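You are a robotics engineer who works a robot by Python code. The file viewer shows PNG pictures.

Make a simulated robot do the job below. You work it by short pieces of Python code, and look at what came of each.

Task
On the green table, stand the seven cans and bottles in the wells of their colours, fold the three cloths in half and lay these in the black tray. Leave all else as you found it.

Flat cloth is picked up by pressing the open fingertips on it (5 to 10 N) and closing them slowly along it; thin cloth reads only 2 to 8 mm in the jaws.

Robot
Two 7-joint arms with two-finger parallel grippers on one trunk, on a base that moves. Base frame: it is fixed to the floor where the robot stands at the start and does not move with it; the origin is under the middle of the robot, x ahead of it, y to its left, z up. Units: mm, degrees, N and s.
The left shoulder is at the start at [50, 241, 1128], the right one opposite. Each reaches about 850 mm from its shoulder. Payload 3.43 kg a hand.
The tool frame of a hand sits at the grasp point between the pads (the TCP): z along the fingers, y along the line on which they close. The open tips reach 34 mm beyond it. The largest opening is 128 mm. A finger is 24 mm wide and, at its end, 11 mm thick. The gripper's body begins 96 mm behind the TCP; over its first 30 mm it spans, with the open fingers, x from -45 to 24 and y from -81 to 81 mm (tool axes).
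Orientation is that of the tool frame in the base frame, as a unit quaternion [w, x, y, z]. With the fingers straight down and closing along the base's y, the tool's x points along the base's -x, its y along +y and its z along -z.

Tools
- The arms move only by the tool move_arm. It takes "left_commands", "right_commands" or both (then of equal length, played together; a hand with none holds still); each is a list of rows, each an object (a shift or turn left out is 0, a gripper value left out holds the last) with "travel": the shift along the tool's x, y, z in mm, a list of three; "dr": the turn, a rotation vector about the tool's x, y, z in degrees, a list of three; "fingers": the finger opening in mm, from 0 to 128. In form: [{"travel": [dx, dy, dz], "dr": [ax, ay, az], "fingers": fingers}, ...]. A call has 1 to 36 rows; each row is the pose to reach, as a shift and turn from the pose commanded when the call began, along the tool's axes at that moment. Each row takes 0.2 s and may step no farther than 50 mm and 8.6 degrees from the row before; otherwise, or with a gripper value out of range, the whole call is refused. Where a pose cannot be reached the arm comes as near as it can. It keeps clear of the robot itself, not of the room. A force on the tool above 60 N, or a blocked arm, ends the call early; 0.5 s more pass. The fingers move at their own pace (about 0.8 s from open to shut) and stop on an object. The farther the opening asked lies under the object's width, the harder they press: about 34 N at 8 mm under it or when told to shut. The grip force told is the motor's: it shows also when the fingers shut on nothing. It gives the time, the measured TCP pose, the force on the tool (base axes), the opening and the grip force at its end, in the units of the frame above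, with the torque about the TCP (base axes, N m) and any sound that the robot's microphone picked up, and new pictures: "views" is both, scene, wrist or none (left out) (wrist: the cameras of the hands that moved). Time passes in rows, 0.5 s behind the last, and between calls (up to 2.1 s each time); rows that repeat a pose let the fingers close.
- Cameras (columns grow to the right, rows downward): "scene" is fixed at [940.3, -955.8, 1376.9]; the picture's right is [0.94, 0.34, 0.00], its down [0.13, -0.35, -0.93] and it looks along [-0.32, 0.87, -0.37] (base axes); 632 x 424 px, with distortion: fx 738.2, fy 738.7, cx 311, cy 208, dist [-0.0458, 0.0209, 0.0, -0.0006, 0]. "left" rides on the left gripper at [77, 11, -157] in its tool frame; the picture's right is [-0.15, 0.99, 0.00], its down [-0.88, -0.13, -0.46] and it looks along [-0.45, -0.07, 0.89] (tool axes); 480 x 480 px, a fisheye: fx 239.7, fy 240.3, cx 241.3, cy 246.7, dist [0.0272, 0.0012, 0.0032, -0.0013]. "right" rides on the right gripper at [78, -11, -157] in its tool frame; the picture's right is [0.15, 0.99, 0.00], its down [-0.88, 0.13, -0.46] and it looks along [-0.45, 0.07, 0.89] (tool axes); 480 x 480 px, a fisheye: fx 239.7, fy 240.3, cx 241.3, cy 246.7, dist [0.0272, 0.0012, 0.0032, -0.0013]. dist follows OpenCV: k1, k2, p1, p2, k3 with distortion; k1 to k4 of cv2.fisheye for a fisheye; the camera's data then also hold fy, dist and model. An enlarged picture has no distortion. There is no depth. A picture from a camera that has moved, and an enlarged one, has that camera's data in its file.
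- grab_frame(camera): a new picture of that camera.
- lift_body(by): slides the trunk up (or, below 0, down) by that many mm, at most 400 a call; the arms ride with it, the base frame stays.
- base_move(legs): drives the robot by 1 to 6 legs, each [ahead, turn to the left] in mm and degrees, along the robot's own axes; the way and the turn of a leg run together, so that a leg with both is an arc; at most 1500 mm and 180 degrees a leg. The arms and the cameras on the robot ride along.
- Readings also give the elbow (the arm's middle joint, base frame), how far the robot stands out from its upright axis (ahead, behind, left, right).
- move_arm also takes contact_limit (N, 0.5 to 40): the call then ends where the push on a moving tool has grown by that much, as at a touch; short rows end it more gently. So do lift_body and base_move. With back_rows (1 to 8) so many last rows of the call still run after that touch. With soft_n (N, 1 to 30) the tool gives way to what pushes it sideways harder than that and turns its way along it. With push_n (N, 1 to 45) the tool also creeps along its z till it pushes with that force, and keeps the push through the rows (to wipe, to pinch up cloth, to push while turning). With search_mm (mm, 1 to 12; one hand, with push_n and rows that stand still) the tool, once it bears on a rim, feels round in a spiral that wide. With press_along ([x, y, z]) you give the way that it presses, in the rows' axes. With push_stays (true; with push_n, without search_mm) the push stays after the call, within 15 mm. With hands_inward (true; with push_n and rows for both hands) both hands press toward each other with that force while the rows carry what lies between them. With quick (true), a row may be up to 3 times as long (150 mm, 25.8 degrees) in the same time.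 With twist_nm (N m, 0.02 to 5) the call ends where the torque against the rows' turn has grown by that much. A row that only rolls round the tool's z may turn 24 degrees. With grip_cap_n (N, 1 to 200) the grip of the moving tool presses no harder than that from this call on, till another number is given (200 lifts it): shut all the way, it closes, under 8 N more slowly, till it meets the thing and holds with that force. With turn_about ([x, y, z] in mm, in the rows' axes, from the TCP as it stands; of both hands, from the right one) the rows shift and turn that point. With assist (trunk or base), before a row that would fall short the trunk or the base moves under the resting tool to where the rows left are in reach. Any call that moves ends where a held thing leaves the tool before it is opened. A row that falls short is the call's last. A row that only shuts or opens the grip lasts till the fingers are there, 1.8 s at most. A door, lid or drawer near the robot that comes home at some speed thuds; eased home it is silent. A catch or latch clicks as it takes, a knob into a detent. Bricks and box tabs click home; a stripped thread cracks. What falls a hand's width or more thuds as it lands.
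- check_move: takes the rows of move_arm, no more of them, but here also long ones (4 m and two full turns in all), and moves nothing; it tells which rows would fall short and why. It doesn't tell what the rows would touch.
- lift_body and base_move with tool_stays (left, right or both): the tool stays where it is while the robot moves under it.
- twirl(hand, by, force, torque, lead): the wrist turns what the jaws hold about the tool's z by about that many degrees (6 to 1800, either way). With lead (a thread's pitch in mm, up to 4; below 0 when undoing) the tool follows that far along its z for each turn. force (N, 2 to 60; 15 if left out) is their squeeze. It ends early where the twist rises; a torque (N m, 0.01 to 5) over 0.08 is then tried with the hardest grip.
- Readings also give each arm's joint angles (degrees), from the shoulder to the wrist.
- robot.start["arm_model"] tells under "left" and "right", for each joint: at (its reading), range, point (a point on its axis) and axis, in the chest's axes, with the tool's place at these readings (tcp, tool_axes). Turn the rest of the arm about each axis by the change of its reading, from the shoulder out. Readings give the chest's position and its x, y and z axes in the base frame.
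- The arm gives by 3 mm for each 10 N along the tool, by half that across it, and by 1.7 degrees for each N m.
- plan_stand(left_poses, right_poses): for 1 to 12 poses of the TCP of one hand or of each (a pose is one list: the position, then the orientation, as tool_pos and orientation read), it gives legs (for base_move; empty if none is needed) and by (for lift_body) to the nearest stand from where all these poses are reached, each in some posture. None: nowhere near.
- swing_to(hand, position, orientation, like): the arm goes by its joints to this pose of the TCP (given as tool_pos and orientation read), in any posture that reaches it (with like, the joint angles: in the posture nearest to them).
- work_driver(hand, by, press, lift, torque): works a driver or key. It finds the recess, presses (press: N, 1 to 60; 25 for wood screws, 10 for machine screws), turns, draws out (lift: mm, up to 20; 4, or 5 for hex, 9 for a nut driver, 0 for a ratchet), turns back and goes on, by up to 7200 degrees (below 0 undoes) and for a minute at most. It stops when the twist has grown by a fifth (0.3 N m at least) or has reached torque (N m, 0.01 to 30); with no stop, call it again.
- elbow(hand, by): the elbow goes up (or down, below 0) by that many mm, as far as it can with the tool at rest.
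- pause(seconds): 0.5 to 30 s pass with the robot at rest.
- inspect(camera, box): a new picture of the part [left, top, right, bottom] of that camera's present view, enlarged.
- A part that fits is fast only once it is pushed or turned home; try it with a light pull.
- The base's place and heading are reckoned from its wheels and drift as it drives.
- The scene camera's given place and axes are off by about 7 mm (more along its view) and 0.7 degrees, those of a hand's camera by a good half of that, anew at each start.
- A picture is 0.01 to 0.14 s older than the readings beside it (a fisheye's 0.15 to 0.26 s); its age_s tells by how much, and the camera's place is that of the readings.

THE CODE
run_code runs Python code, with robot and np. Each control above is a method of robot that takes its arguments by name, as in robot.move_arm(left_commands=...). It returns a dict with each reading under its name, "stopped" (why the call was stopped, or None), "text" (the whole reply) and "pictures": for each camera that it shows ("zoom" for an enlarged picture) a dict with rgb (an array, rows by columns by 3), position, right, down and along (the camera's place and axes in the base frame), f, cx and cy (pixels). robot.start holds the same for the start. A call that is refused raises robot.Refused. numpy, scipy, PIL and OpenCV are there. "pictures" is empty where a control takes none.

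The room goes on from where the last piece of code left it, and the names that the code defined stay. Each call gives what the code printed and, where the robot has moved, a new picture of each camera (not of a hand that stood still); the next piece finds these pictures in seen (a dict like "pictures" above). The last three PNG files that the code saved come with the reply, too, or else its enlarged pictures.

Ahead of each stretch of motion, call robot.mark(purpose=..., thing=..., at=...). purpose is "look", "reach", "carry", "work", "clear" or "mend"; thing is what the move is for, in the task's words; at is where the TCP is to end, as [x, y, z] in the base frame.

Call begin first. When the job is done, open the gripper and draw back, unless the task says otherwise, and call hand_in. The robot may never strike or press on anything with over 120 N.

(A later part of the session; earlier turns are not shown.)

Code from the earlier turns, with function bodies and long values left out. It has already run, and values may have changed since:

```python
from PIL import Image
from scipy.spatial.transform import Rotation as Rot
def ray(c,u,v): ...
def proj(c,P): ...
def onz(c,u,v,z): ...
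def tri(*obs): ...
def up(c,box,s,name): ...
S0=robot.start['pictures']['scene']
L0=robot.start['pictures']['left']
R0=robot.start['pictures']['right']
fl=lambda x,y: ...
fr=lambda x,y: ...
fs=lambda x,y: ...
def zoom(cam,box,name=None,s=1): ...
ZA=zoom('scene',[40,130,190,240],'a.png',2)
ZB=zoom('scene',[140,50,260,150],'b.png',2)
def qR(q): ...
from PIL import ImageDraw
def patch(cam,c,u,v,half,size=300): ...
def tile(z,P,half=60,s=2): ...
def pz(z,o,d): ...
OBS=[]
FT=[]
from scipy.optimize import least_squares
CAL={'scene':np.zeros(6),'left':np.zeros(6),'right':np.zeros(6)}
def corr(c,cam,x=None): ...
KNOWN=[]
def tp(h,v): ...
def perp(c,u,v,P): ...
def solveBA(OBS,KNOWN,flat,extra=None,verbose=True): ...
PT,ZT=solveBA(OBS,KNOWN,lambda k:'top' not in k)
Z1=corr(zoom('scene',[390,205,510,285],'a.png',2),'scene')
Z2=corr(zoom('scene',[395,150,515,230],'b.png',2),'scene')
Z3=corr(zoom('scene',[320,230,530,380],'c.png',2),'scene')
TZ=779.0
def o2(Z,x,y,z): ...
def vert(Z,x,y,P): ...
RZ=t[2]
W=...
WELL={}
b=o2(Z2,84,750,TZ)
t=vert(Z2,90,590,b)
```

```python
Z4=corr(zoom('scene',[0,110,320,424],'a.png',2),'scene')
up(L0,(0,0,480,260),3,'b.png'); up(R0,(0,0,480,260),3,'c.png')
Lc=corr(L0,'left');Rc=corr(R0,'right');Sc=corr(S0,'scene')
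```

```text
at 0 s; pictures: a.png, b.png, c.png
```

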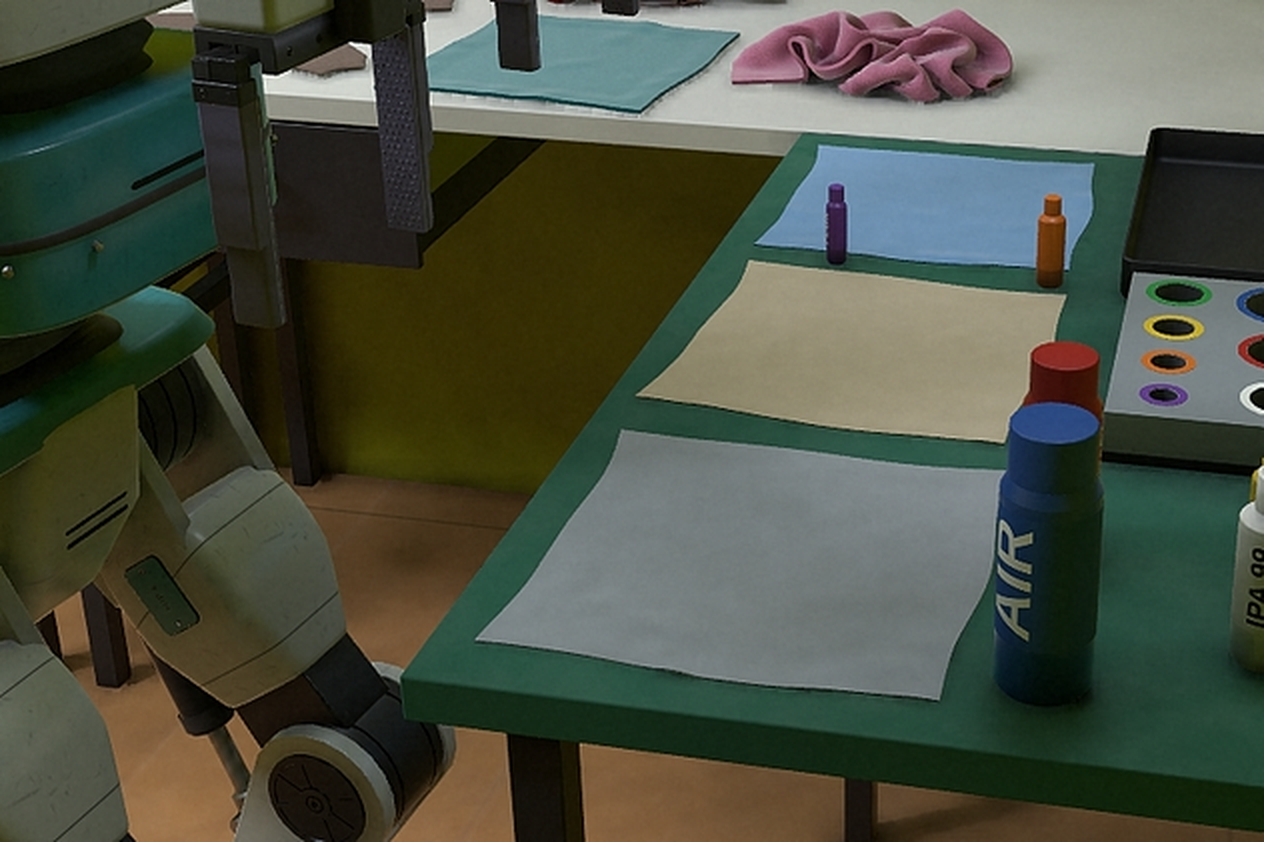

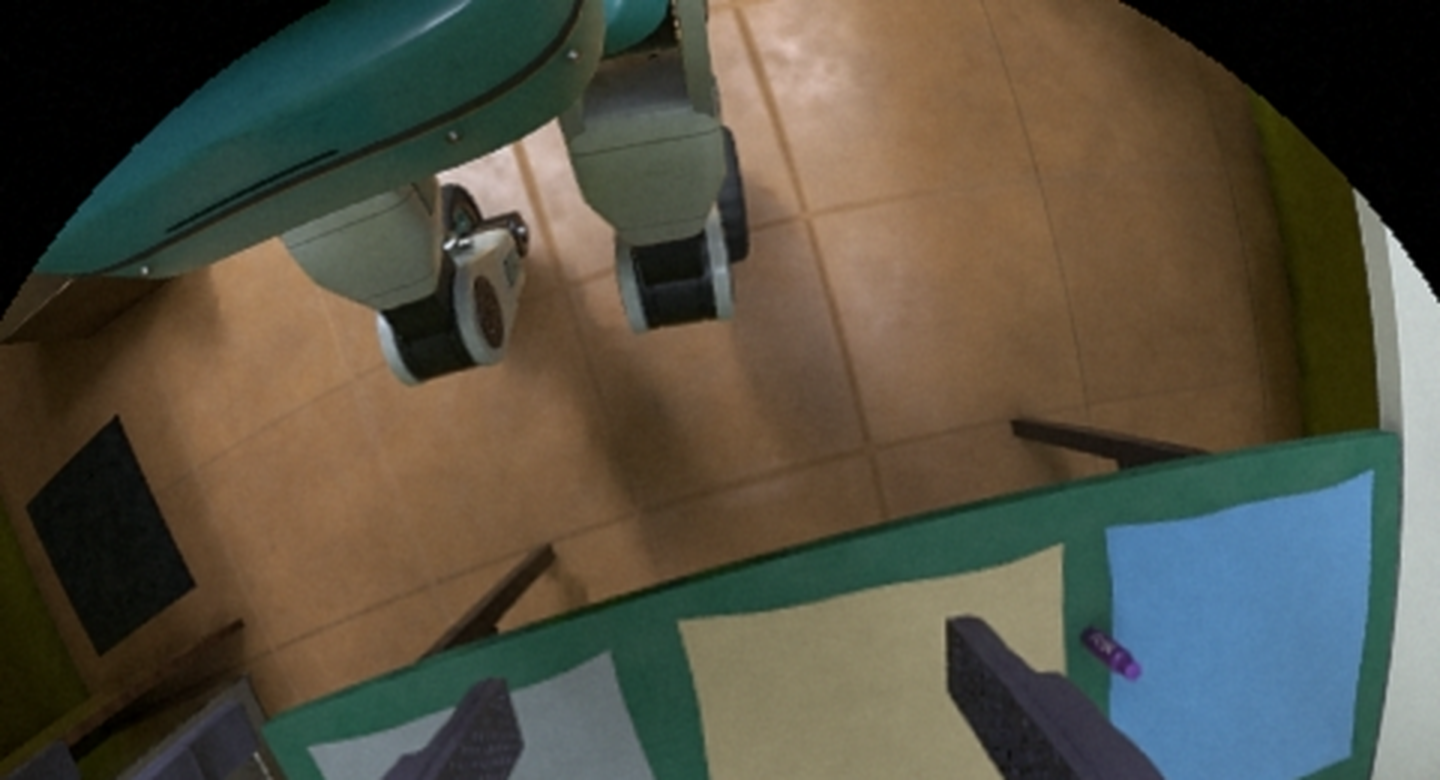

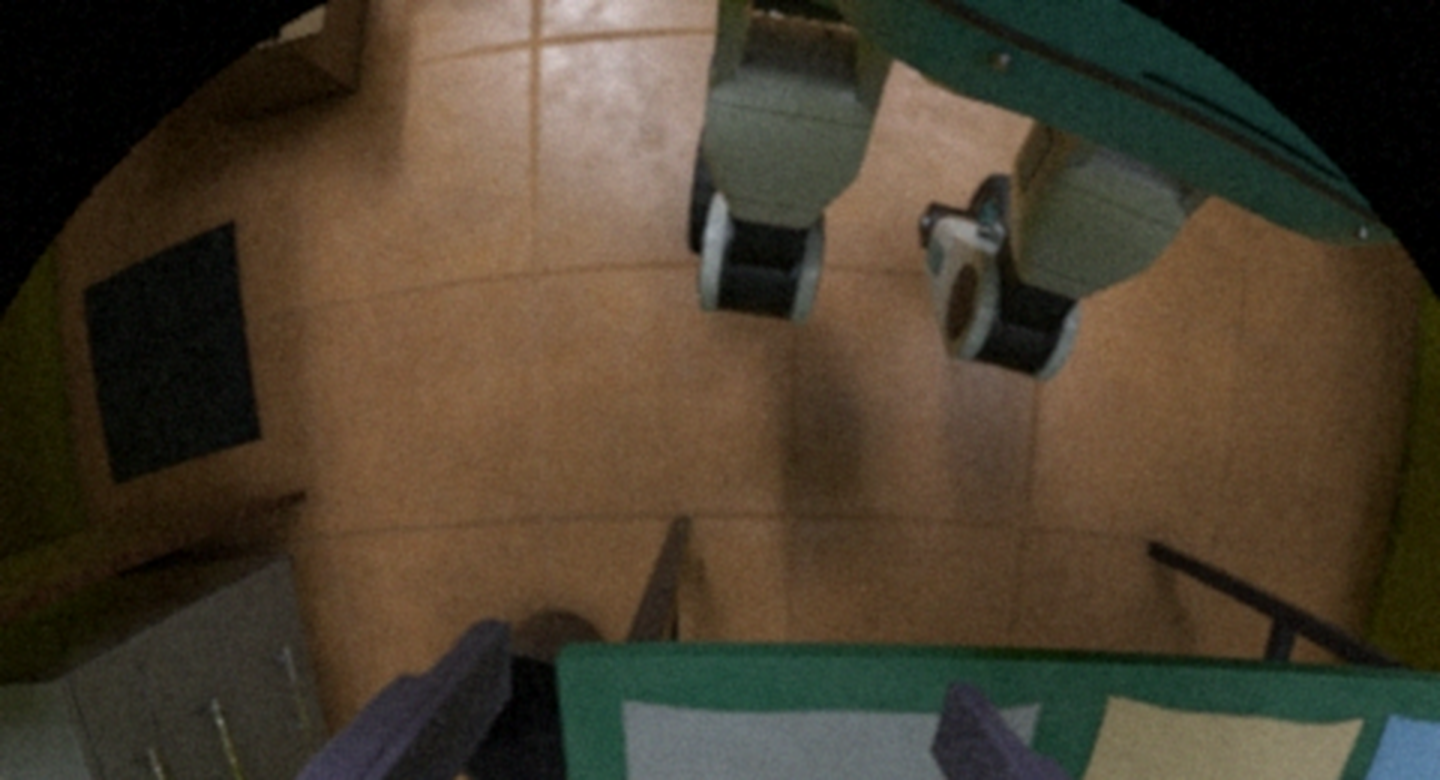

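```python
a=lambda x,y:(Lc,x/3-.5,y/3-.5); b_=lambda x,y:(Rc,x/3-.5,y/3-.5); s_=lambda x,y:(Z4,x/2-.5,y/2-.5)
print('left knee hub',tri(b_(962,305),s_(315,803)))
print('left knee front',tri(a(680,325),b_(1005,368)))
print('right knee front',tri(a(440,375),b_(755,315)))
print('belly bolt R',tri(a(143,270),b_(1000,60)), 'L',tri(a(452,135),b_(1363,232)))
print('belly slot',tri(a(168,229),b_(1146,75)),tri(a(338,153),b_(1335,175)))
print('leg R',onz(*a(550,550),0),onz(*b_(683,520),0),'leg L',onz(*a(1015,428),0),onz(*b_(1152,548),0))
print('white edge',onz(*s_(800,133),779),onz(*s_(270,92),779))
def Q(R): q=Rot.from_matrix(R).as_quat(); return [float(q[3]),float(q[0]),float(q[1]),float(q[2])]
RD=np.diag([-1.,1,-1])
def ori(yaw,tilt=0,roll=0):
    # yaw about base z; tilt>0: the fingers point forward
    return Rot.from_euler('z',yaw,degrees=True).as_matrix()@Rot.from_euler('y',-tilt,degrees=True).as_matrix()@Rot.from_euler('x',roll,degrees=True).as_matrix()@RD
print(ori(0,30)[:,2])
for tilt in (0,30,45):
    r=robot.plan_stand(right_poses=[[x,y,z]+Q(ori(yw,tilt)) for x,y,z,yw in [(735,-106,900,8),(839,-45,860,8),(850,107,860,20),(788,340,950,40),(810,190,870,30)]], left_poses=[[x,y,z]+Q(ori(yw,tilt)) for x,y,z,yw in [(434,384,850,8),(737,172,850,-10)]])
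    print(tilt,r['text'])
```

```text
left knee hub (array([124.7,  74. , 407.2]), [2.2, 2.2])
left knee front (array([181.7, 125.2, 429.6]), [0.3, 0.3])
right knee front (array([ 183.4, -128.6,  450.1]), [1.8, 1.8])
belly bolt R (array([138.3, -78.8, 926.1]), [0.7, 0.7]) L (array([137.9,  76.4, 926.7]), [0.4, 0.4])
belly slot (array([138.2, -40.7, 950.7]), [0.9, 0.9]) (array([137.2,  38.6, 947.9]), [0.7, 0.7])
leg R [ 470.929415   -174.83312793    0.        ] [ 468.97885281 -181.91633778    0.        ] leg L [357.86604377 639.25574399   0.        ] [357.73124125 643.87440035   0.        ]
white edge [289.46594885 669.76937322 779.        ] [-248.1225676   603.74552612  779.        ]
[ 0.5        0.        -0.8660254]
0 legs: None
by: None
30 legs: [[0.0, 26.6], [167.7, 0.0], [0.0, 3.4]]
by: 0.0
45 legs: [[0.0, 26.6], [167.7, 0.0], [0.0, 3.4]]
by: 0.0
at 0 s; pictures: scene
```

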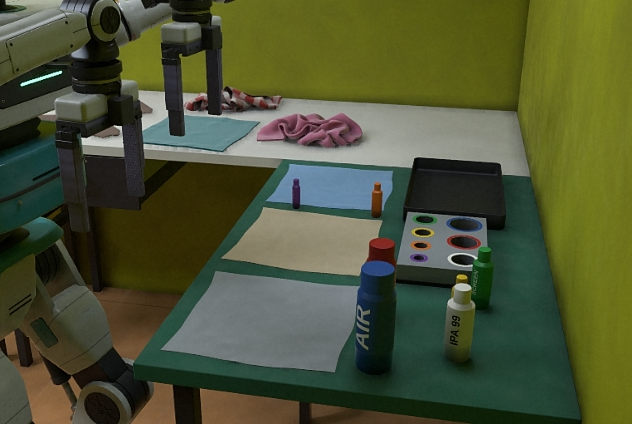

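```python
def ony(c,u,v,y):
    o,d=ray(c,u,v); return (o+d*(y-o[1])/d[1]).round()
for y in (100,140,180,220):
    print(y,'hip',ony(*s_(213,330),y),ony(*s_(160,287),y),'thigh',ony(*s_(280,475),y),ony(*s_(338,590),y))
print('thigh crease outer L',tri(a(722,122),b_(1186,218)),'inner',tri(a(573,152),b_(1040,160)))
print('thigh crease outer R',tri(a(287,247),b_(708,105)),'inner',tri(a(410,193),b_(866,128)))
print('thigh low outer L',tri(a(703,225),b_(1140,270)))
Z5=corr(zoom('scene',[0,180,180,330],'a.png',2),'scene')
TA=np.radians(8.35); EU=np.array([np.cos(TA),np.sin(TA),0]); EV=np.array([-np.sin(TA),np.cos(TA),0]); O=np.array([422,-219,0.])
def T(u,v,z): return O+u*EU+v*EV+np.array([0,0,z])
def Ti(P): P=np.array(P,float); return np.array([(P-O)@EU,(P-O)@EV,P[2]]).round(1)
print('robot',Ti([0,0,0]))
for k in WELL: print(k,Ti(WELL[k]))
for k in PT: print(k,Ti(PT[k]))
for p in [(660,388),(857,415),(812,732),(614,703),(691,-145),(652,102),(608,433)]: print(Ti([*p,0]))
```

```text
100 hip [ 65. 100. 785.] [ 24. 100. 812.] thigh [107. 100. 675.] [146. 100. 586.]
140 hip [ 32. 140. 763.] [-11. 140. 791.] thigh [ 75. 140. 649.] [116. 140. 556.]
180 hip [ -2. 180. 740.] [-46. 180. 770.] thigh [ 43. 180. 622.] [ 85. 180. 526.]
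220 hip [-35. 220. 718.] [-81. 220. 748.] thigh [ 12. 220. 596.] [ 55. 220. 496.]
thigh crease outer L (array([ 34. , 189.9, 608.8]), [2.0, 2.0]) inner (array([ 24.8,  67.5, 580.9]), [4.4, 4.4])
thigh crease outer R (array([  43.9, -189.3,  604.9]), [2.5, 2.5]) inner (array([ 32.5, -73. , 587.3]), [4.1, 4.1])
thigh low outer L (array([104.3, 160.9, 600.1]), [14.9, 14.9])
robot [-385.7  278.     0. ]
green [369.1 508.  814.1]
yellow [369.  447.2 814.1]
orange [368.8 391.3 814.1]
purple [368.8 341.3 814.1]
blue [443.1 499.6 814.1]
red [443.  420.6 814.1]
white [442.8 348.8 814.1]
blue far left [276.5 864.2 780.9]
blue near left [ 24.5 863.2 780.9]
blue near right [ 28.7 614.2 781. ]
grey near left [ 25.2 286.4 780.9]
grey near right [ 24.6  37.7 780.8]
orange top [268.5 585.5 850.8]
purple top [100.  594.8 843.4]
tan far left [284.1 566.4 780.8]
tan far right [270.9 317.7 780.9]
tan near left [ 32.8 582.3 780.9]
tan near right [ 19.5 333.7 781. ]
[323.6 566.    0. ]
[522.5 564.1   0. ]
[524.  884.3   0. ]
[323.9 884.3   0. ]
[276.9  34.2   0. ]
[274.2 284.2   0. ]
[278.7 618.1   0. ]
at 0 s; pictures: a.png
```

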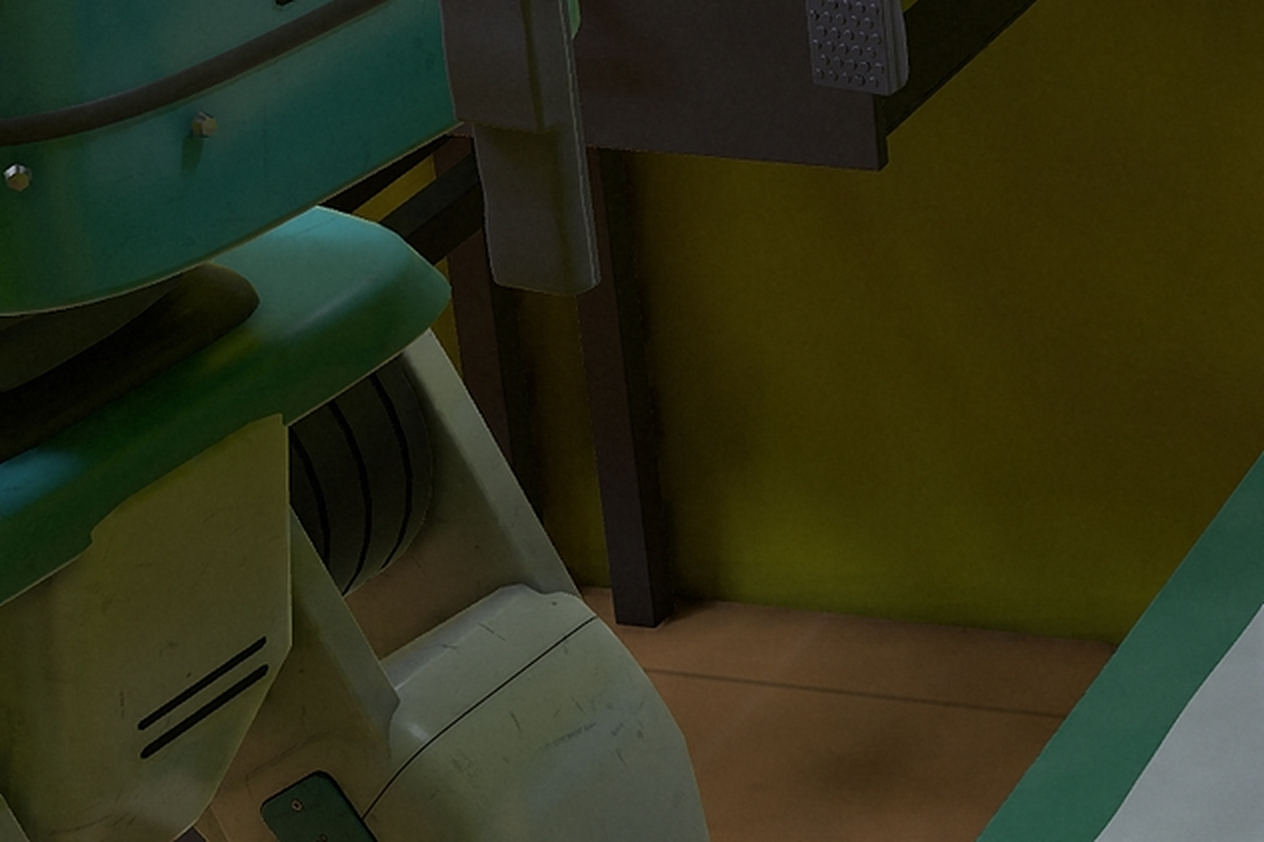

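```python
ST=dict(robot.start)
def pose(h,S=None):
    S=S or ST
    return np.array(S[h+'_tool_pos'],float), qR(S[h+'_orientation'])
def row(p0,R0_,p,R,f=None):
    d={'travel':[float(x) for x in R0_.T@(np.array(p)-p0)],'dr':[float(x) for x in Rot.from_matrix(R0_.T@R).as_rotvec(degrees=True)]}
    if f is not None: d['fingers']=float(f)
    return d
def Rz(a): return Rot.from_euler('z',a,degrees=True).as_matrix()
TD=8.35
def tori(yaw,tilt=0,spin=0):  # table-frame yaw, forward tilt, spin about tool z
    return ori(TD+yaw,tilt)@Rz(spin)
def chk_at(stand,**hands):
    u,v,hd=stand; c=T(u,v,0); Rb=Rz(TD+hd); kw={}
    for h,L in hands.items():
        p0,R0_=pose(h)
        kw[h+'_commands']=[row(p0,R0_,Rb.T@(p-c),Rb.T@R) for p,R in L]
    return robot.check_move(**kw)['text']
for stand in [(-165,530,-15),(-165,530,0)]:
    print(stand)
    print(chk_at(stand,right=[(T(319,190,880),tori(-10,30)),(T(319,190,950),tori(-10,30)),(T(443,421,950),tori(10,30)),(T(443,421,890),tori(10,30)),(T(326,66,900),tori(-20,30)),(T(443,500,950),tori(15,30)),(T(438,112,860),tori(-10,30)),(T(471,260,850),tori(0,30)),(T(369,508,860),tori(15,30))]))
    print(chk_at(stand,left=[(T(100,595,850),tori(-30,30)),(T(369,341,900),tori(-40,30)),(T(369,341,850),tori(-40,30)),(T(268,585,850),tori(-30,30)),(T(369,391,850),tori(-40,30))]))
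print(onz(*b_(360,90),0),onz(*b_(220,125),0))
```

```text
(-165, 530, -15)
every row is in reach
left hand would fall short: row 1, 2 (row 1: joint 4 at its end (1 is at the shoulder); short by 130.0 mm and 19.0 degrees; another posture of the arm reaches the last pose; with assist the robot looks for a place from which the rows are in reach)
(-165, 530, 0)
every row is in reach
left hand would fall short: row 1, 2, 3, 4 (row 1: joint 4 at its end (1 is at the shoulder); short by 111.0 mm and 21.0 degrees; another posture of the arm reaches the last pose; with assist the robot looks for a place from which the rows are in reach)
[-225.15101961 -807.28014627    0.        ] [ -200.66786957 -1089.21351066     0.        ]
at 0 s; pictures: scene
```

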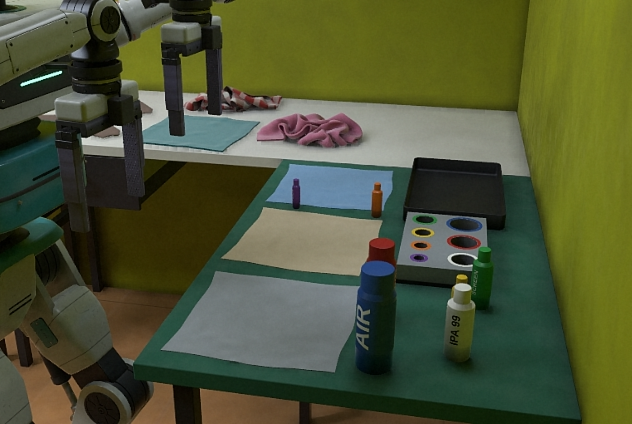

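```python
def cori(h,tilt=0,yaw=0):
    return Rz(TD+yaw)@Rot.from_euler('y',-tilt,degrees=True).as_matrix()@Rz(90 if h=='right' else -90)@RD
def two(u,vc,z,tilt=0,half=100): return dict(right=(T(u,vc-half,z),cori('right',tilt)),left=(T(u,vc+half,z),cori('left',tilt)))
def seq(*L): return dict(right=[x['right'] for x in L],left=[x['left'] for x in L])
for stand in [(-175,530,-20),(-175,530,-10),(-175,530,0),(-175,530,8)]:
    print(stand)
    for tl,yw in ((20,-80),(25,-90),(15,-60)):
        print(' purple',tl,yw,chk_at(stand,left=[(T(100,595,900),tori(yw,tl)),(T(100,595,850),tori(yw,tl)),(T(369,341,900),tori(-45,tl)),(T(369,341,850),tori(-45,tl))])[:150])
    print(' grey',chk_at(stand,**seq(two(150,300,950),two(150,162,900),two(150,162,813),two(150,162,970),two(200,450,970)))[:250])
    print(' tan',chk_at(stand,**seq(two(150,450,900),two(150,450,813),two(150,450,970)))[:250])
    print(' blue',chk_at(stand,**seq(two(150,600,950),two(150,739,900),two(150,739,813),two(150,739,970)))[:250])
    print(' tray',chk_at(stand,**seq(two(200,600,970),two(300,725,990,20),two(490,725,980,30),two(480,725,930,30),two(355,725,825,30)))[:250])
```

```text
(-175, 530, -20)
 purple 20 -80 left hand would fall short: row 1, 2, 3 (row 1: joint 4 at its end (1 is at the shoulder); short by 88.0 mm and 31.0 degrees; another posture of the a
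 purple 25 -90 left hand would fall short: row 1, 2, 3 (row 1: joint 4 at its end (1 is at the shoulder); short by 93.0 mm and 38.0 degrees; another posture of the a
 purple 15 -60 left hand would fall short: row 1, 2, 3 (row 1: joint 4 at its end (1 is at the shoulder); short by 82.0 mm and 19.0 degrees; another posture of the a
 grey left hand would fall short: row 2, 3, 4 (row 2: the arm would meet the other arm; short by 57.0 mm and 0.0 degrees; another posture of the arm reaches the last pose; with assist the robot looks for a place from which the rows are in reach)
right hand
 tan right hand would fall short: row 1, 2, 3 (row 1: joint 7 at its end (1 is at the shoulder); short by 33.0 mm and 29.0 degrees; another posture of the arm reaches the last pose; with assist the robot looks for a place from which the rows are in reach)
 blue left hand would fall short: row 1, 2, 3, 4 (row 1: joint 4 at its end (1 is at the shoulder); short by 29.0 mm and 10.0 degrees; another posture of the arm reaches the last pose; with assist the robot looks for a place from which the rows are in reac
 tray right hand would fall short: row 1, 2, 3, 4, 5 (row 1: joint 7 at its end (1 is at the shoulder); short by 50.0 mm and 23.0 degrees; no clear posture reaches the last pose from here; it does with the tool turned by [24.0, 9.0, 15.0] degrees about the
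(-175, 530, -10)
 purple 20 -80 left hand would fall short: row 1, 2 (row 1: joint 4 at its end (1 is at the shoulder); short by 61.0 mm and 25.0 degrees; another posture of the arm 
 purple 25 -90 left hand would fall short: row 1, 2 (row 1: joint 4 at its end (1 is at the shoulder); short by 67.0 mm and 32.0 degrees; another posture of the arm 
 purple 15 -60 left hand would fall short: row 1, 2 (row 1: joint 4 at its end (1 is at the shoulder); short by 53.0 mm and 16.0 degrees; another posture of the arm 
 grey left hand would fall short: row 2, 3, 4, 5 (row 2: the arm would meet the other arm; short by 67.0 mm and 0.0 degrees; another posture of the arm reaches the last pose; with assist the robot looks for a place from which the rows are in reach)
right h
 tan right hand would fall short: row 1, 2, 3 (row 1: joint 7 at its end (1 is at the shoulder); short by 22.0 mm and 23.0 degrees; another posture of the arm reaches the last pose; with assist the robot looks for a place from which the rows are in reach)
 blue right hand would fall short: row 1, 2, 3, 4 (row 1: joint 7 at its end (1 is at the shoulder); short by 13.0 mm and 8.0 degrees; no clear posture reaches the last pose from here; it does with the tool turned by [12.0, -9.0, 0.0] degrees about the bas
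 tray right hand would fall short: row 1, 2, 3, 4, 5 (row 1: joint 7 at its end (1 is at the shoulder); short by 28.0 mm and 16.0 degrees; no clear posture reaches the last pose from here; it does with the tool turned by [7.0, 12.0, 5.0] degrees about the 
(-175, 530, 0)
 purple 20 -80 every row is in reach
 purple 25 -90 every row is in reach
 purple 15 -60 left hand would fall short: row 3, 4 (row 3: the arm would meet the other arm; short by 194.0 mm and 8.0 degrees; no clear posture reaches the last po
 grey left hand would fall short: row 2, 3, 4, 5 (row 2: the arm would meet the robot's body; short by 102.0 mm and 0.0 degrees; another posture of the arm reaches the last pose; with assist the robot looks for a place from which the rows are in reach)
rig
 tan right hand would fall short: row 1, 2, 3 (row 1: joint 7 at its end (1 is at the shoulder); short by 19.0 mm and 15.0 degrees; another posture of the arm reaches the last pose; with assist the robot looks for a place from which the rows are in reach)
 blue every row is in reach
 tray right hand would fall short: row 1, 2, 3, 4, 5 (row 1: joint 7 at its end (1 is at the shoulder); short by 11.0 mm and 8.0 degrees; another posture of the arm reaches the last pose; with assist the robot looks for a place from which the rows are in r
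(-175, 530, 8)
 purple 20 -80 left hand would fall short: row 3, 4 (row 3: the arm would meet the other arm; short by 236.0 mm and 23.0 degrees; no clear posture reaches the last p
 purple 25 -90 left hand would fall short: row 3, 4 (row 3: the arm would meet the other arm; short by 214.0 mm and 26.0 degrees; no clear posture reaches the last p
 purple 15 -60 left hand would fall short: row 3, 4 (row 3: the arm would meet the other arm; short by 261.0 mm and 10.0 degrees; no clear posture reaches the last p
 grey left hand would fall short: row 1, 2, 3, 4, 5 (row 1: the arm would meet the robot's body; short by 5.0 mm and 1.0 degrees; another posture of the arm reaches the last pose; with assist the robot looks for a place from which the rows are in reach)
ri
 tan right hand would fall short: row 1, 2, 3 (row 1: joint 7 at its end (1 is at the shoulder); short by 17.0 mm and 11.0 degrees; another posture of the arm reaches the last pose; with assist the robot looks for a place from which the rows are in reach)
 blue every row is in reach
 tray right hand would fall short: row 2, 3, 4, 5 (row 2: joint 6, 7 at its end (1 is at the shoulder); short by 153.0 mm and 20.0 degrees; another posture of the arm reaches the last pose; with assist the robot looks for a place from which the rows are in
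at 0 s; pictures: scene
```

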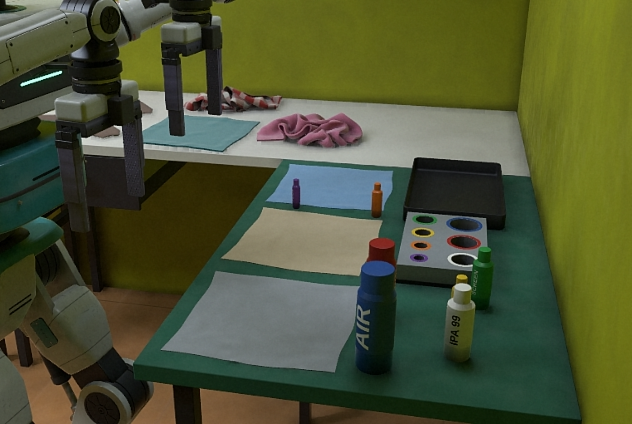

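```python
import re
def cori(side,tilt=0,yaw=0):  # side=+1: camera towards +v (left)
    return Rz(TD+yaw)@Rot.from_euler('y',-tilt,degrees=True).as_matrix()@Rz(-90*side)@RD
def two(u,vc,z,tilt=0,half=100,sr=1,sl=1): return dict(right=(T(u,vc-half,z),cori(sr,tilt)),left=(T(u,vc+half,z),cori(sl,tilt)))
def short(t):
    out=[]
    for l in t.split('\n'):
        m=re.match(r'(\w+) hand would fall short: (row [\d, ]+)\((row \d+: .*?short by [\d.]+ mm and [\d.]+)',l)
        out.append((m.group(1)+' '+m.group(2)+m.group(3).replace('(1 is at the shoulder)','')) if m else l[:60])
    return ' | '.join(out)
for sr,sl,half in ((1,-1,105),(1,1,100),(-1,-1,100)):
  print('=====',sr,sl)
  for stand in [(-190,530,-35),(-190,530,-20),(-190,530,0),(-190,530,15)]:
    print(stand)
    tw=lambda *a: two(*a,half=half,sr=sr,sl=sl)
    if stand[2]<0: print(' grey',short(chk_at(stand,**seq(tw(150,300,950,0),tw(150,162,900,0),tw(150,162,813,0),tw(150,162,970,0)))))
    print(' tan',short(chk_at(stand,**seq(tw(150,450,900,0),tw(150,450,813,0),tw(150,450,970,0)))))
    if stand[2]>=0:
        print(' blue',short(chk_at(stand,**seq(tw(150,600,950,0),tw(150,739,900,0),tw(150,739,813,0),tw(150,739,970,0)))))
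        print(' tray',short(chk_at(stand,**seq(tw(200,600,970,0),tw(300,725,990,20),tw(480,725,980,30),tw(470,725,930,30),tw(355,725,825,30)))))
```

```text
===== 1 -1
(-190, 530, -35)
 grey left row 2, 3, 4 row 2: the arm would meet the robot's body; short by 18.0 mm and 0.0
 tan left row 1, 2, 3 row 1: joint 3, 4, 7 at its end ; short by 34.0 mm and 24.0
(-190, 530, -20)
 grey left row 2, 3, 4 row 2: the arm would meet the robot's body; short by 84.0 mm and 0.0
 tan left row 1, 2, 3 row 1: joint 3, 7 at its end ; short by 8.0 mm and 5.0
(-190, 530, 0)
 tan every row is in reach
 blue every row is in reach
 tray right row 3, 4 row 3: the arm would meet the robot's body; short by 14.0 mm and 1.0
(-190, 530, 15)
 tan every row is in reach
 blue every row is in reach
 tray every row is in reach
===== 1 1
(-190, 530, -35)
 grey every row is in reach
 tan left row 1, 2, 3 row 1: joint 4 at its end ; short by 10.0 mm and 3.0
(-190, 530, -20)
 grey every row is in reach
 tan every row is in reach
(-190, 530, 0)
 tan every row is in reach
 blue every row is in reach
 tray right row 3, 4 row 3: the arm would meet the robot's body; short by 21.0 mm and 1.0
(-190, 530, 15)
 tan every row is in reach
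 blue every row is in reach
 tray every row is in reach
===== -1 -1
(-190, 530, -35)
 grey left row 2, 3, 4 row 2: the arm would meet the robot's body; short by 23.0 mm and 0.0 | right row 1, 2, 3, 4 row 1: joint 7 at its end ; short by 62.0 mm and 56.0
 tan left row 1, 2, 3 row 1: joint 3, 4, 7 at its end ; short by 33.0 mm and 24.0 | right row 1, 2, 3 row 1: joint 7 at its end ; short by 71.0 mm and 42.0
(-190, 530, -20)
 grey left row 2, 3, 4 row 2: the arm would meet the robot's body; short by 89.0 mm and 0.0 | right row 1, 2, 3, 4 row 1: joint 6, 7 at its end ; short by 46.0 mm and 45.0
 tan left row 1, 2, 3 row 1: joint 3, 7 at its end ; short by 8.0 mm and 5.0 | right row 1, 2, 3 row 1: joint 7 at its end ; short by 37.0 mm and 31.0
(-190, 530, 0)
 tan right row 1, 2, 3 row 1: joint 7 at its end ; short by 20.0 mm and 17.0
 blue right row 3, 4 row 3: joint 7 at its end ; short by 87.0 mm and 1.0
 tray right row 1, 2, 3, 4, 5 row 1: joint 7 at its end ; short by 14.0 mm and 11.0
(-190, 530, 15)
 tan right row 1, 2, 3 row 1: joint 7 at its end ; short by 23.0 mm and 10.0
 blue every row is in reach
 tray right row 2, 3, 4, 5 row 2: joint 6, 7 at its end ; short by 143.0 mm and 19.0
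at 0 s; pictures: scene
```

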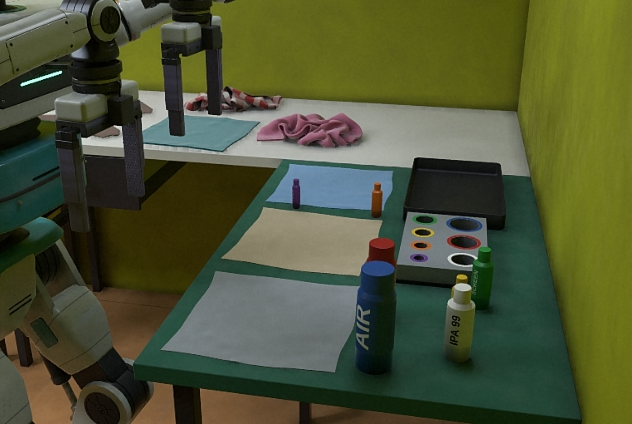

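```python
for stand in [(-187,535,12),(-187,535,8)]:
    print(stand)
    print(' big',short(chk_at(stand,right=[(T(250,190,960),tori(-10,30)),(T(319,190,880),tori(-10,30)),(T(319,190,950),tori(-10,30)),(T(443,421,950),tori(5,30)),(T(443,421,890),tori(5,30)),(T(326,66,900),tori(-20,30)),(T(443,500,970),tori(10,30)),(T(443,500,900),tori(10,30)),(T(438,112,860),tori(-10,30)),(T(471,260,850),tori(0,30)),(T(369,508,860),tori(10,30))])))
    for tl in (0,10,15):
        print(' small',tl,short(chk_at(stand,right=[(T(268,585,900),tori(10,tl)),(T(268,585,850),tori(10,tl)),(T(369,391,900),tori(0,tl)),(T(369,391,860),tori(0,tl)),(T(100,595,900),tori(30,tl)),(T(100,595,850),tori(30,tl)),(T(369,341,900),tori(0,tl))])))
    for tl in (30,40):
        print(' left',tl,short(chk_at(stand,left=[(T(100,595,900),tori(-70,tl)),(T(100,595,840),tori(-70,tl)),(T(369,341,900),tori(-45,tl)),(T(369,341,850),tori(-45,tl))],right=[(T(300,0,1000),tori(0,20))]*4)))
    tw=lambda *a: two(*a,half=100,sr=1,sl=1)
    print(' tan',short(chk_at(stand,**seq(tw(150,450,900,0),tw(150,450,813,0),tw(150,450,970,0)))))
    print(' tray',short(chk_at(stand,**seq(tw(200,600,970,0),tw(300,725,990,20),tw(480,725,980,30),tw(470,725,930,30),tw(355,725,825,30)))))
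def drive(s,legs):
    u,v,h=s
    for d,t in legs:
        for i in range(100):
            h+=t/200; u+=d/100*np.cos(np.radians(h)); v+=d/100*np.sin(np.radians(h)); h+=t/200
    return np.array([u,v,h])
s0=(*Ti([-0.6,-1.1,0])[:2],-0.1-TD)
sol=least_squares(lambda x:drive(s0,[[0,x[0]],[x[1],0],[100,x[2]]])-[-187,535,12],[65,230,-45]); print(sol.x)
```

```text
(-187, 535, 12)
 big every row is in reach
 small 0 every row is in reach
 small 10 every row is in reach
 small 15 every row is in reach
 left 30 left row 3, 4 row 3: the arm would meet the robot's body; short by 50.0 mm and 3.0 | right row 1, 2, 3, 4 row 1: joint 7 at its end ; short by 20.0 mm and 1.0
 left 40 left row 3, 4 row 3: the arm would meet the robot's body; short by 19.0 mm and 1.0 | right row 1, 2, 3, 4 row 1: joint 7 at its end ; short by 20.0 mm and 1.0
 tan every row is in reach
 tray every row is in reach
(-187, 535, 8)
 big every row is in reach
 small 0 every row is in reach
 small 10 every row is in reach
 small 15 every row is in reach
 left 30 left row 3, 4 row 3: the arm would meet the robot's body; short by 25.0 mm and 2.0 | right row 1, 2, 3, 4 row 1: joint 7 at its end ; short by 13.0 mm and 1.0
 left 40 left row 1 row 1: joint 4 at its end ; short by 65.0 mm and 27.0 | right row 1, 2, 3, 4 row 1: joint 7 at its end ; short by 12.0 mm and 1.0
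 tan every row is in reach
 tray every row is in reach
[ 67.58031417 234.7132916  -47.13031417]
at 0 s; pictures: scene
```

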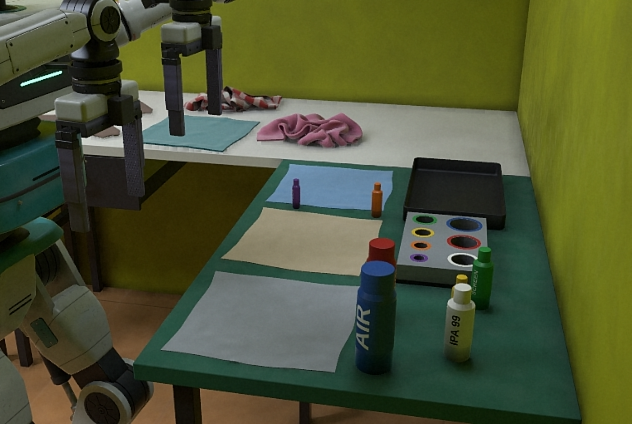

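```python
sol=least_squares(lambda x:drive(s0,[[0,x[0]],[x[1],0],[100,x[2]]])-[-187,535,10],[65,230,-45]); x=sol.x
c=T(-187,535,0); at=c+Rz(TD+10)@np.array([348,-132,996])
robot.mark(purpose='reach',thing='the cans and bottles on the green table',at=[float(a) for a in at])
r=robot.base_move(legs=[[0,float(x[0])],[float(x[1]),0],[100,float(x[2])]])
ST=r; print(r['text'])
```

```text
time: 7.0
left_tool_pos: [427.0, 539.8, 1047.8]
left_orientation: [0.001, -0.166, 0.986, -0.002]
left_force: [1.2, -1.0, -1.2]
left_moment: [0.22, 0.1, 0.06]
left_finger_gap: 128.1
left_grasp_force: 0.1
left_joint angles: [115.6, 43.4, -86.9, 119.8, 116.6, -98.1, 78.9]
left_elbow: [263.0, 787.0, 1232.0]
right_tool_pos: [527.8, 273.6, 996.3]
right_orientation: [0.0, -0.165, 0.986, 0.001]
right_force: [0.5, 0.2, 0.2]
right_moment: [-0.19, 0.01, 0.27]
right_finger_gap: 128.1
right_grasp_force: 0.0
right_joint angles: [102.5, 39.8, -82.5, 121.2, -73.6, 97.9, -96.8]
right_elbow: [572.0, -21.0, 1185.0]
trunk travel left (down, up): [-299.0, 102.0]
robot x, y, heading: [153.5, 283.8, 18.7]
stands out: [390.0, 280.0, 500.0, 480.0]
chest position: [155.2, 285.0, 1128.0]
chest axes: [[0.9455, 0.3256, 0.0001], [-0.3256, 0.9455, -0.0003], [-0.0002, 0.0003, 1.0]]
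at 7 s; pictures: scene, right, left
```

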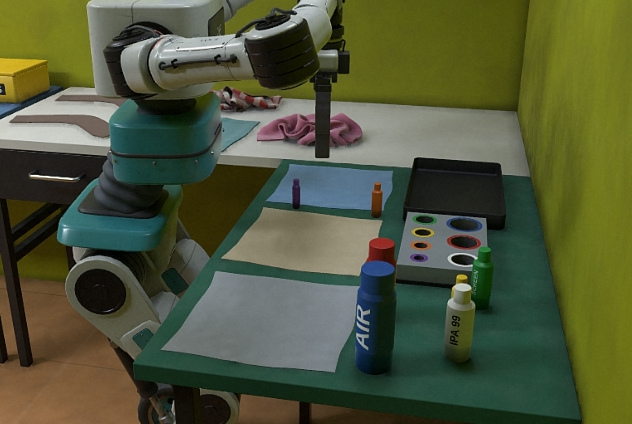

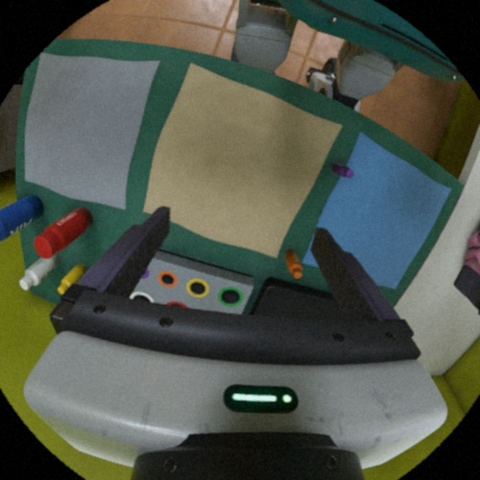

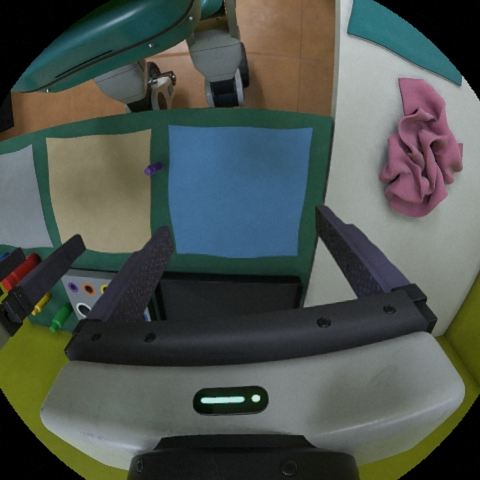

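```python
P1={k:robot.grab_frame(camera=k)['pictures'][k] for k in ('left','right')}
cand=dict(PT)
cand.update({'grey far right':np.array([691,-145,781.]),'grey far left':np.array([652,102,781.]),'blue far right':np.array([608,433,781.])})
for k in ('green','yellow','orange','purple'): cand['well top '+k]=WELL[k]
def mosaic(items,ncol=7,half=50,s=2,name='a.png'):
    tl=[]
    for k,cam,c,P in items:
        cc=corr(c,cam); u,v=proj(cc,P)[0]
        z=patch(cam,c,u,v,36 if cam=='scene' else 40)
        p=proj(corr(z,cam),P)[0]
        im,org=tile(z,p,half,s); tl.append(dict(k=k,cam=cam,z=z,org=org,im=im,p=p))
    w=2*half*s
    M=Image.new('RGB',(ncol*w,((len(tl)-1)//ncol+1)*w))
    for i,t in enumerate(tl):
        im=t['im'].copy(); d=ImageDraw.Draw(im); d.text((3,3),f"{i} {t['k']} {t['cam']}",fill='white')
        x=(t['p'][0]-t['org'][0]+.5)*s; y=(t['p'][1]-t['org'][1]+.5)*s
        d.ellipse([x-2,y-2,x+2,y+2],outline='red'); t['xy']=((i%ncol)*w,(i//ncol)*w); t['s']=s
        M.paste(im,t['xy'])
    M.save(name); return tl
def click(t,x,y): return (t['k'],t['cam'],t['z'],t['org'][0]+(x-t['xy'][0])/t['s']-.5,t['org'][1]+(y-t['xy'][1])/t['s']-.5)
items=[(k,'right',P1['right'],cand[k]) for k in cand]+[(k,'left',P1['left'],cand[k]) for k in ['blue far left','blue near left','blue near right','tan near left','tan near right','grey near left','tan far right','purple top','well top purple','well top orange']]
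TL=mosaic(items,half=100,s=1)
```

```text
at 7 s; pictures: a.png
```

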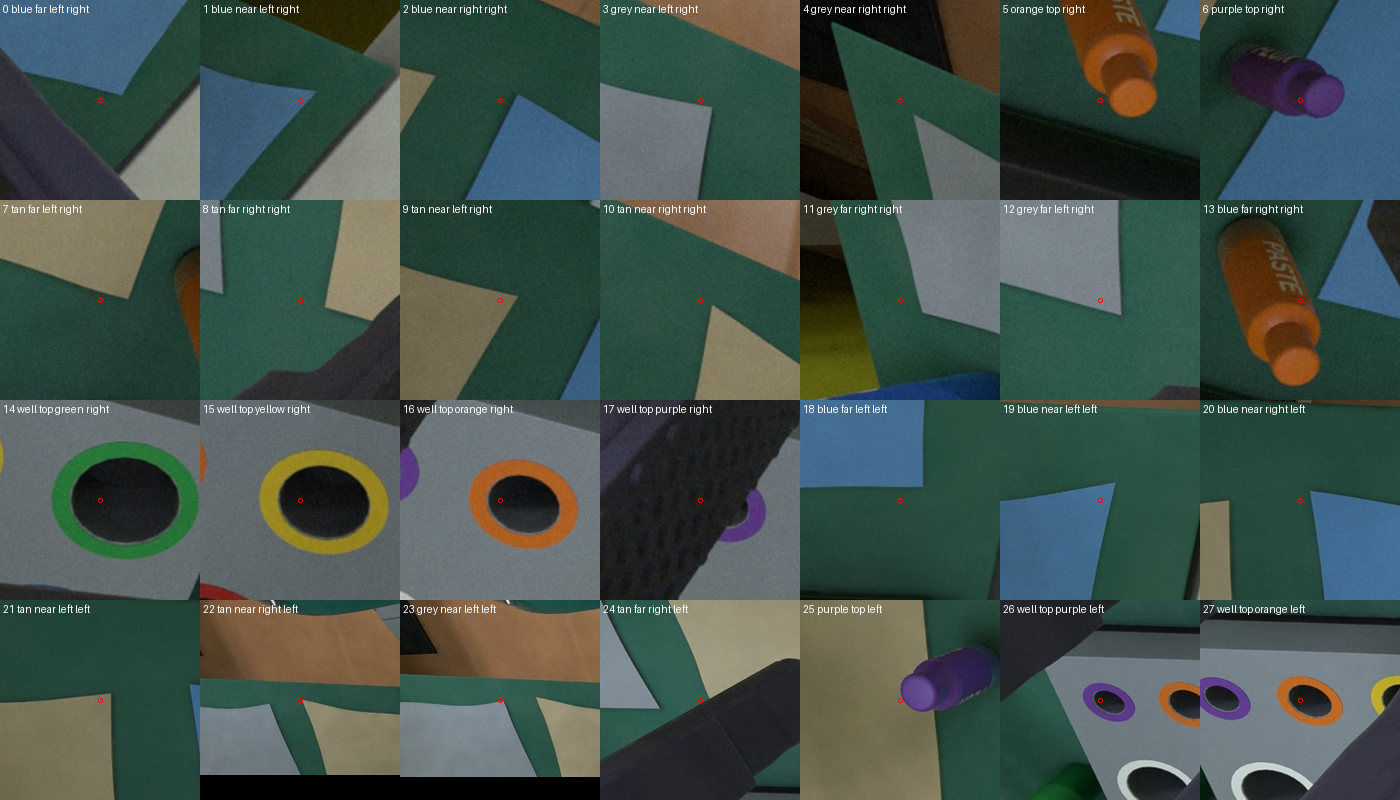

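```python
cl={0:(122,95),1:(317,91),2:(517,94),3:(713,107),4:(914,114),5:(1133,98),6:(1325,96),7:(128,299),8:(325,307),9:(518,296),10:(712,306),11:(923,313),12:(1121,315),13:(1318,298),14:(125.5,500),15:(324,502),16:(524,504),18:(923,487),19:(1115,482),20:(1310,491),21:(111,694),22:(302,700),23:(503,702),25:(917,692),26:(1109,702),27:(1310,700)}
OBS1=[click(TL[i],*p) for i,p in cl.items()]
ZR=zoom('right',[0,190,110,300],'a.png',2)
print({a:(b if a!='rgb' else b.shape) for a,b in ZR.items()})
ZF=zoom('scene',[265,85,385,165],'b.png',2)
ZB3=zoom('scene',[340,230,510,343],'c.png',2)
p,R=pose('right')
for x in(-12,12):
    for y in (-75,-64,64): print(x,y,(proj(corr(ZF,'scene'),p+R@[x,y,34])*2+1).round())
```

```text
{'position': array([ 458.3,  236.6, 1153.7]), 'right': array([-0.4612,  0.8873,  0.0032]), 'down': array([0.7899, 0.4089, 0.457 ]), 'along': array([ 0.4042,  0.2135, -0.8895]), 'f': 519.5, 'cx': 793.5, 'cy': 245.7, 'age_s': 0.189, 'rgb': (480, 480, 3)}
-12 -75 [[676. 759.]]
-12 -64 [[675. 738.]]
-12 64 [[667. 513.]]
12 -75 [[530. 758.]]
12 -64 [[530. 737.]]
12 64 [[535. 512.]]
at 7 s; pictures: a.png, b.png, c.png
```

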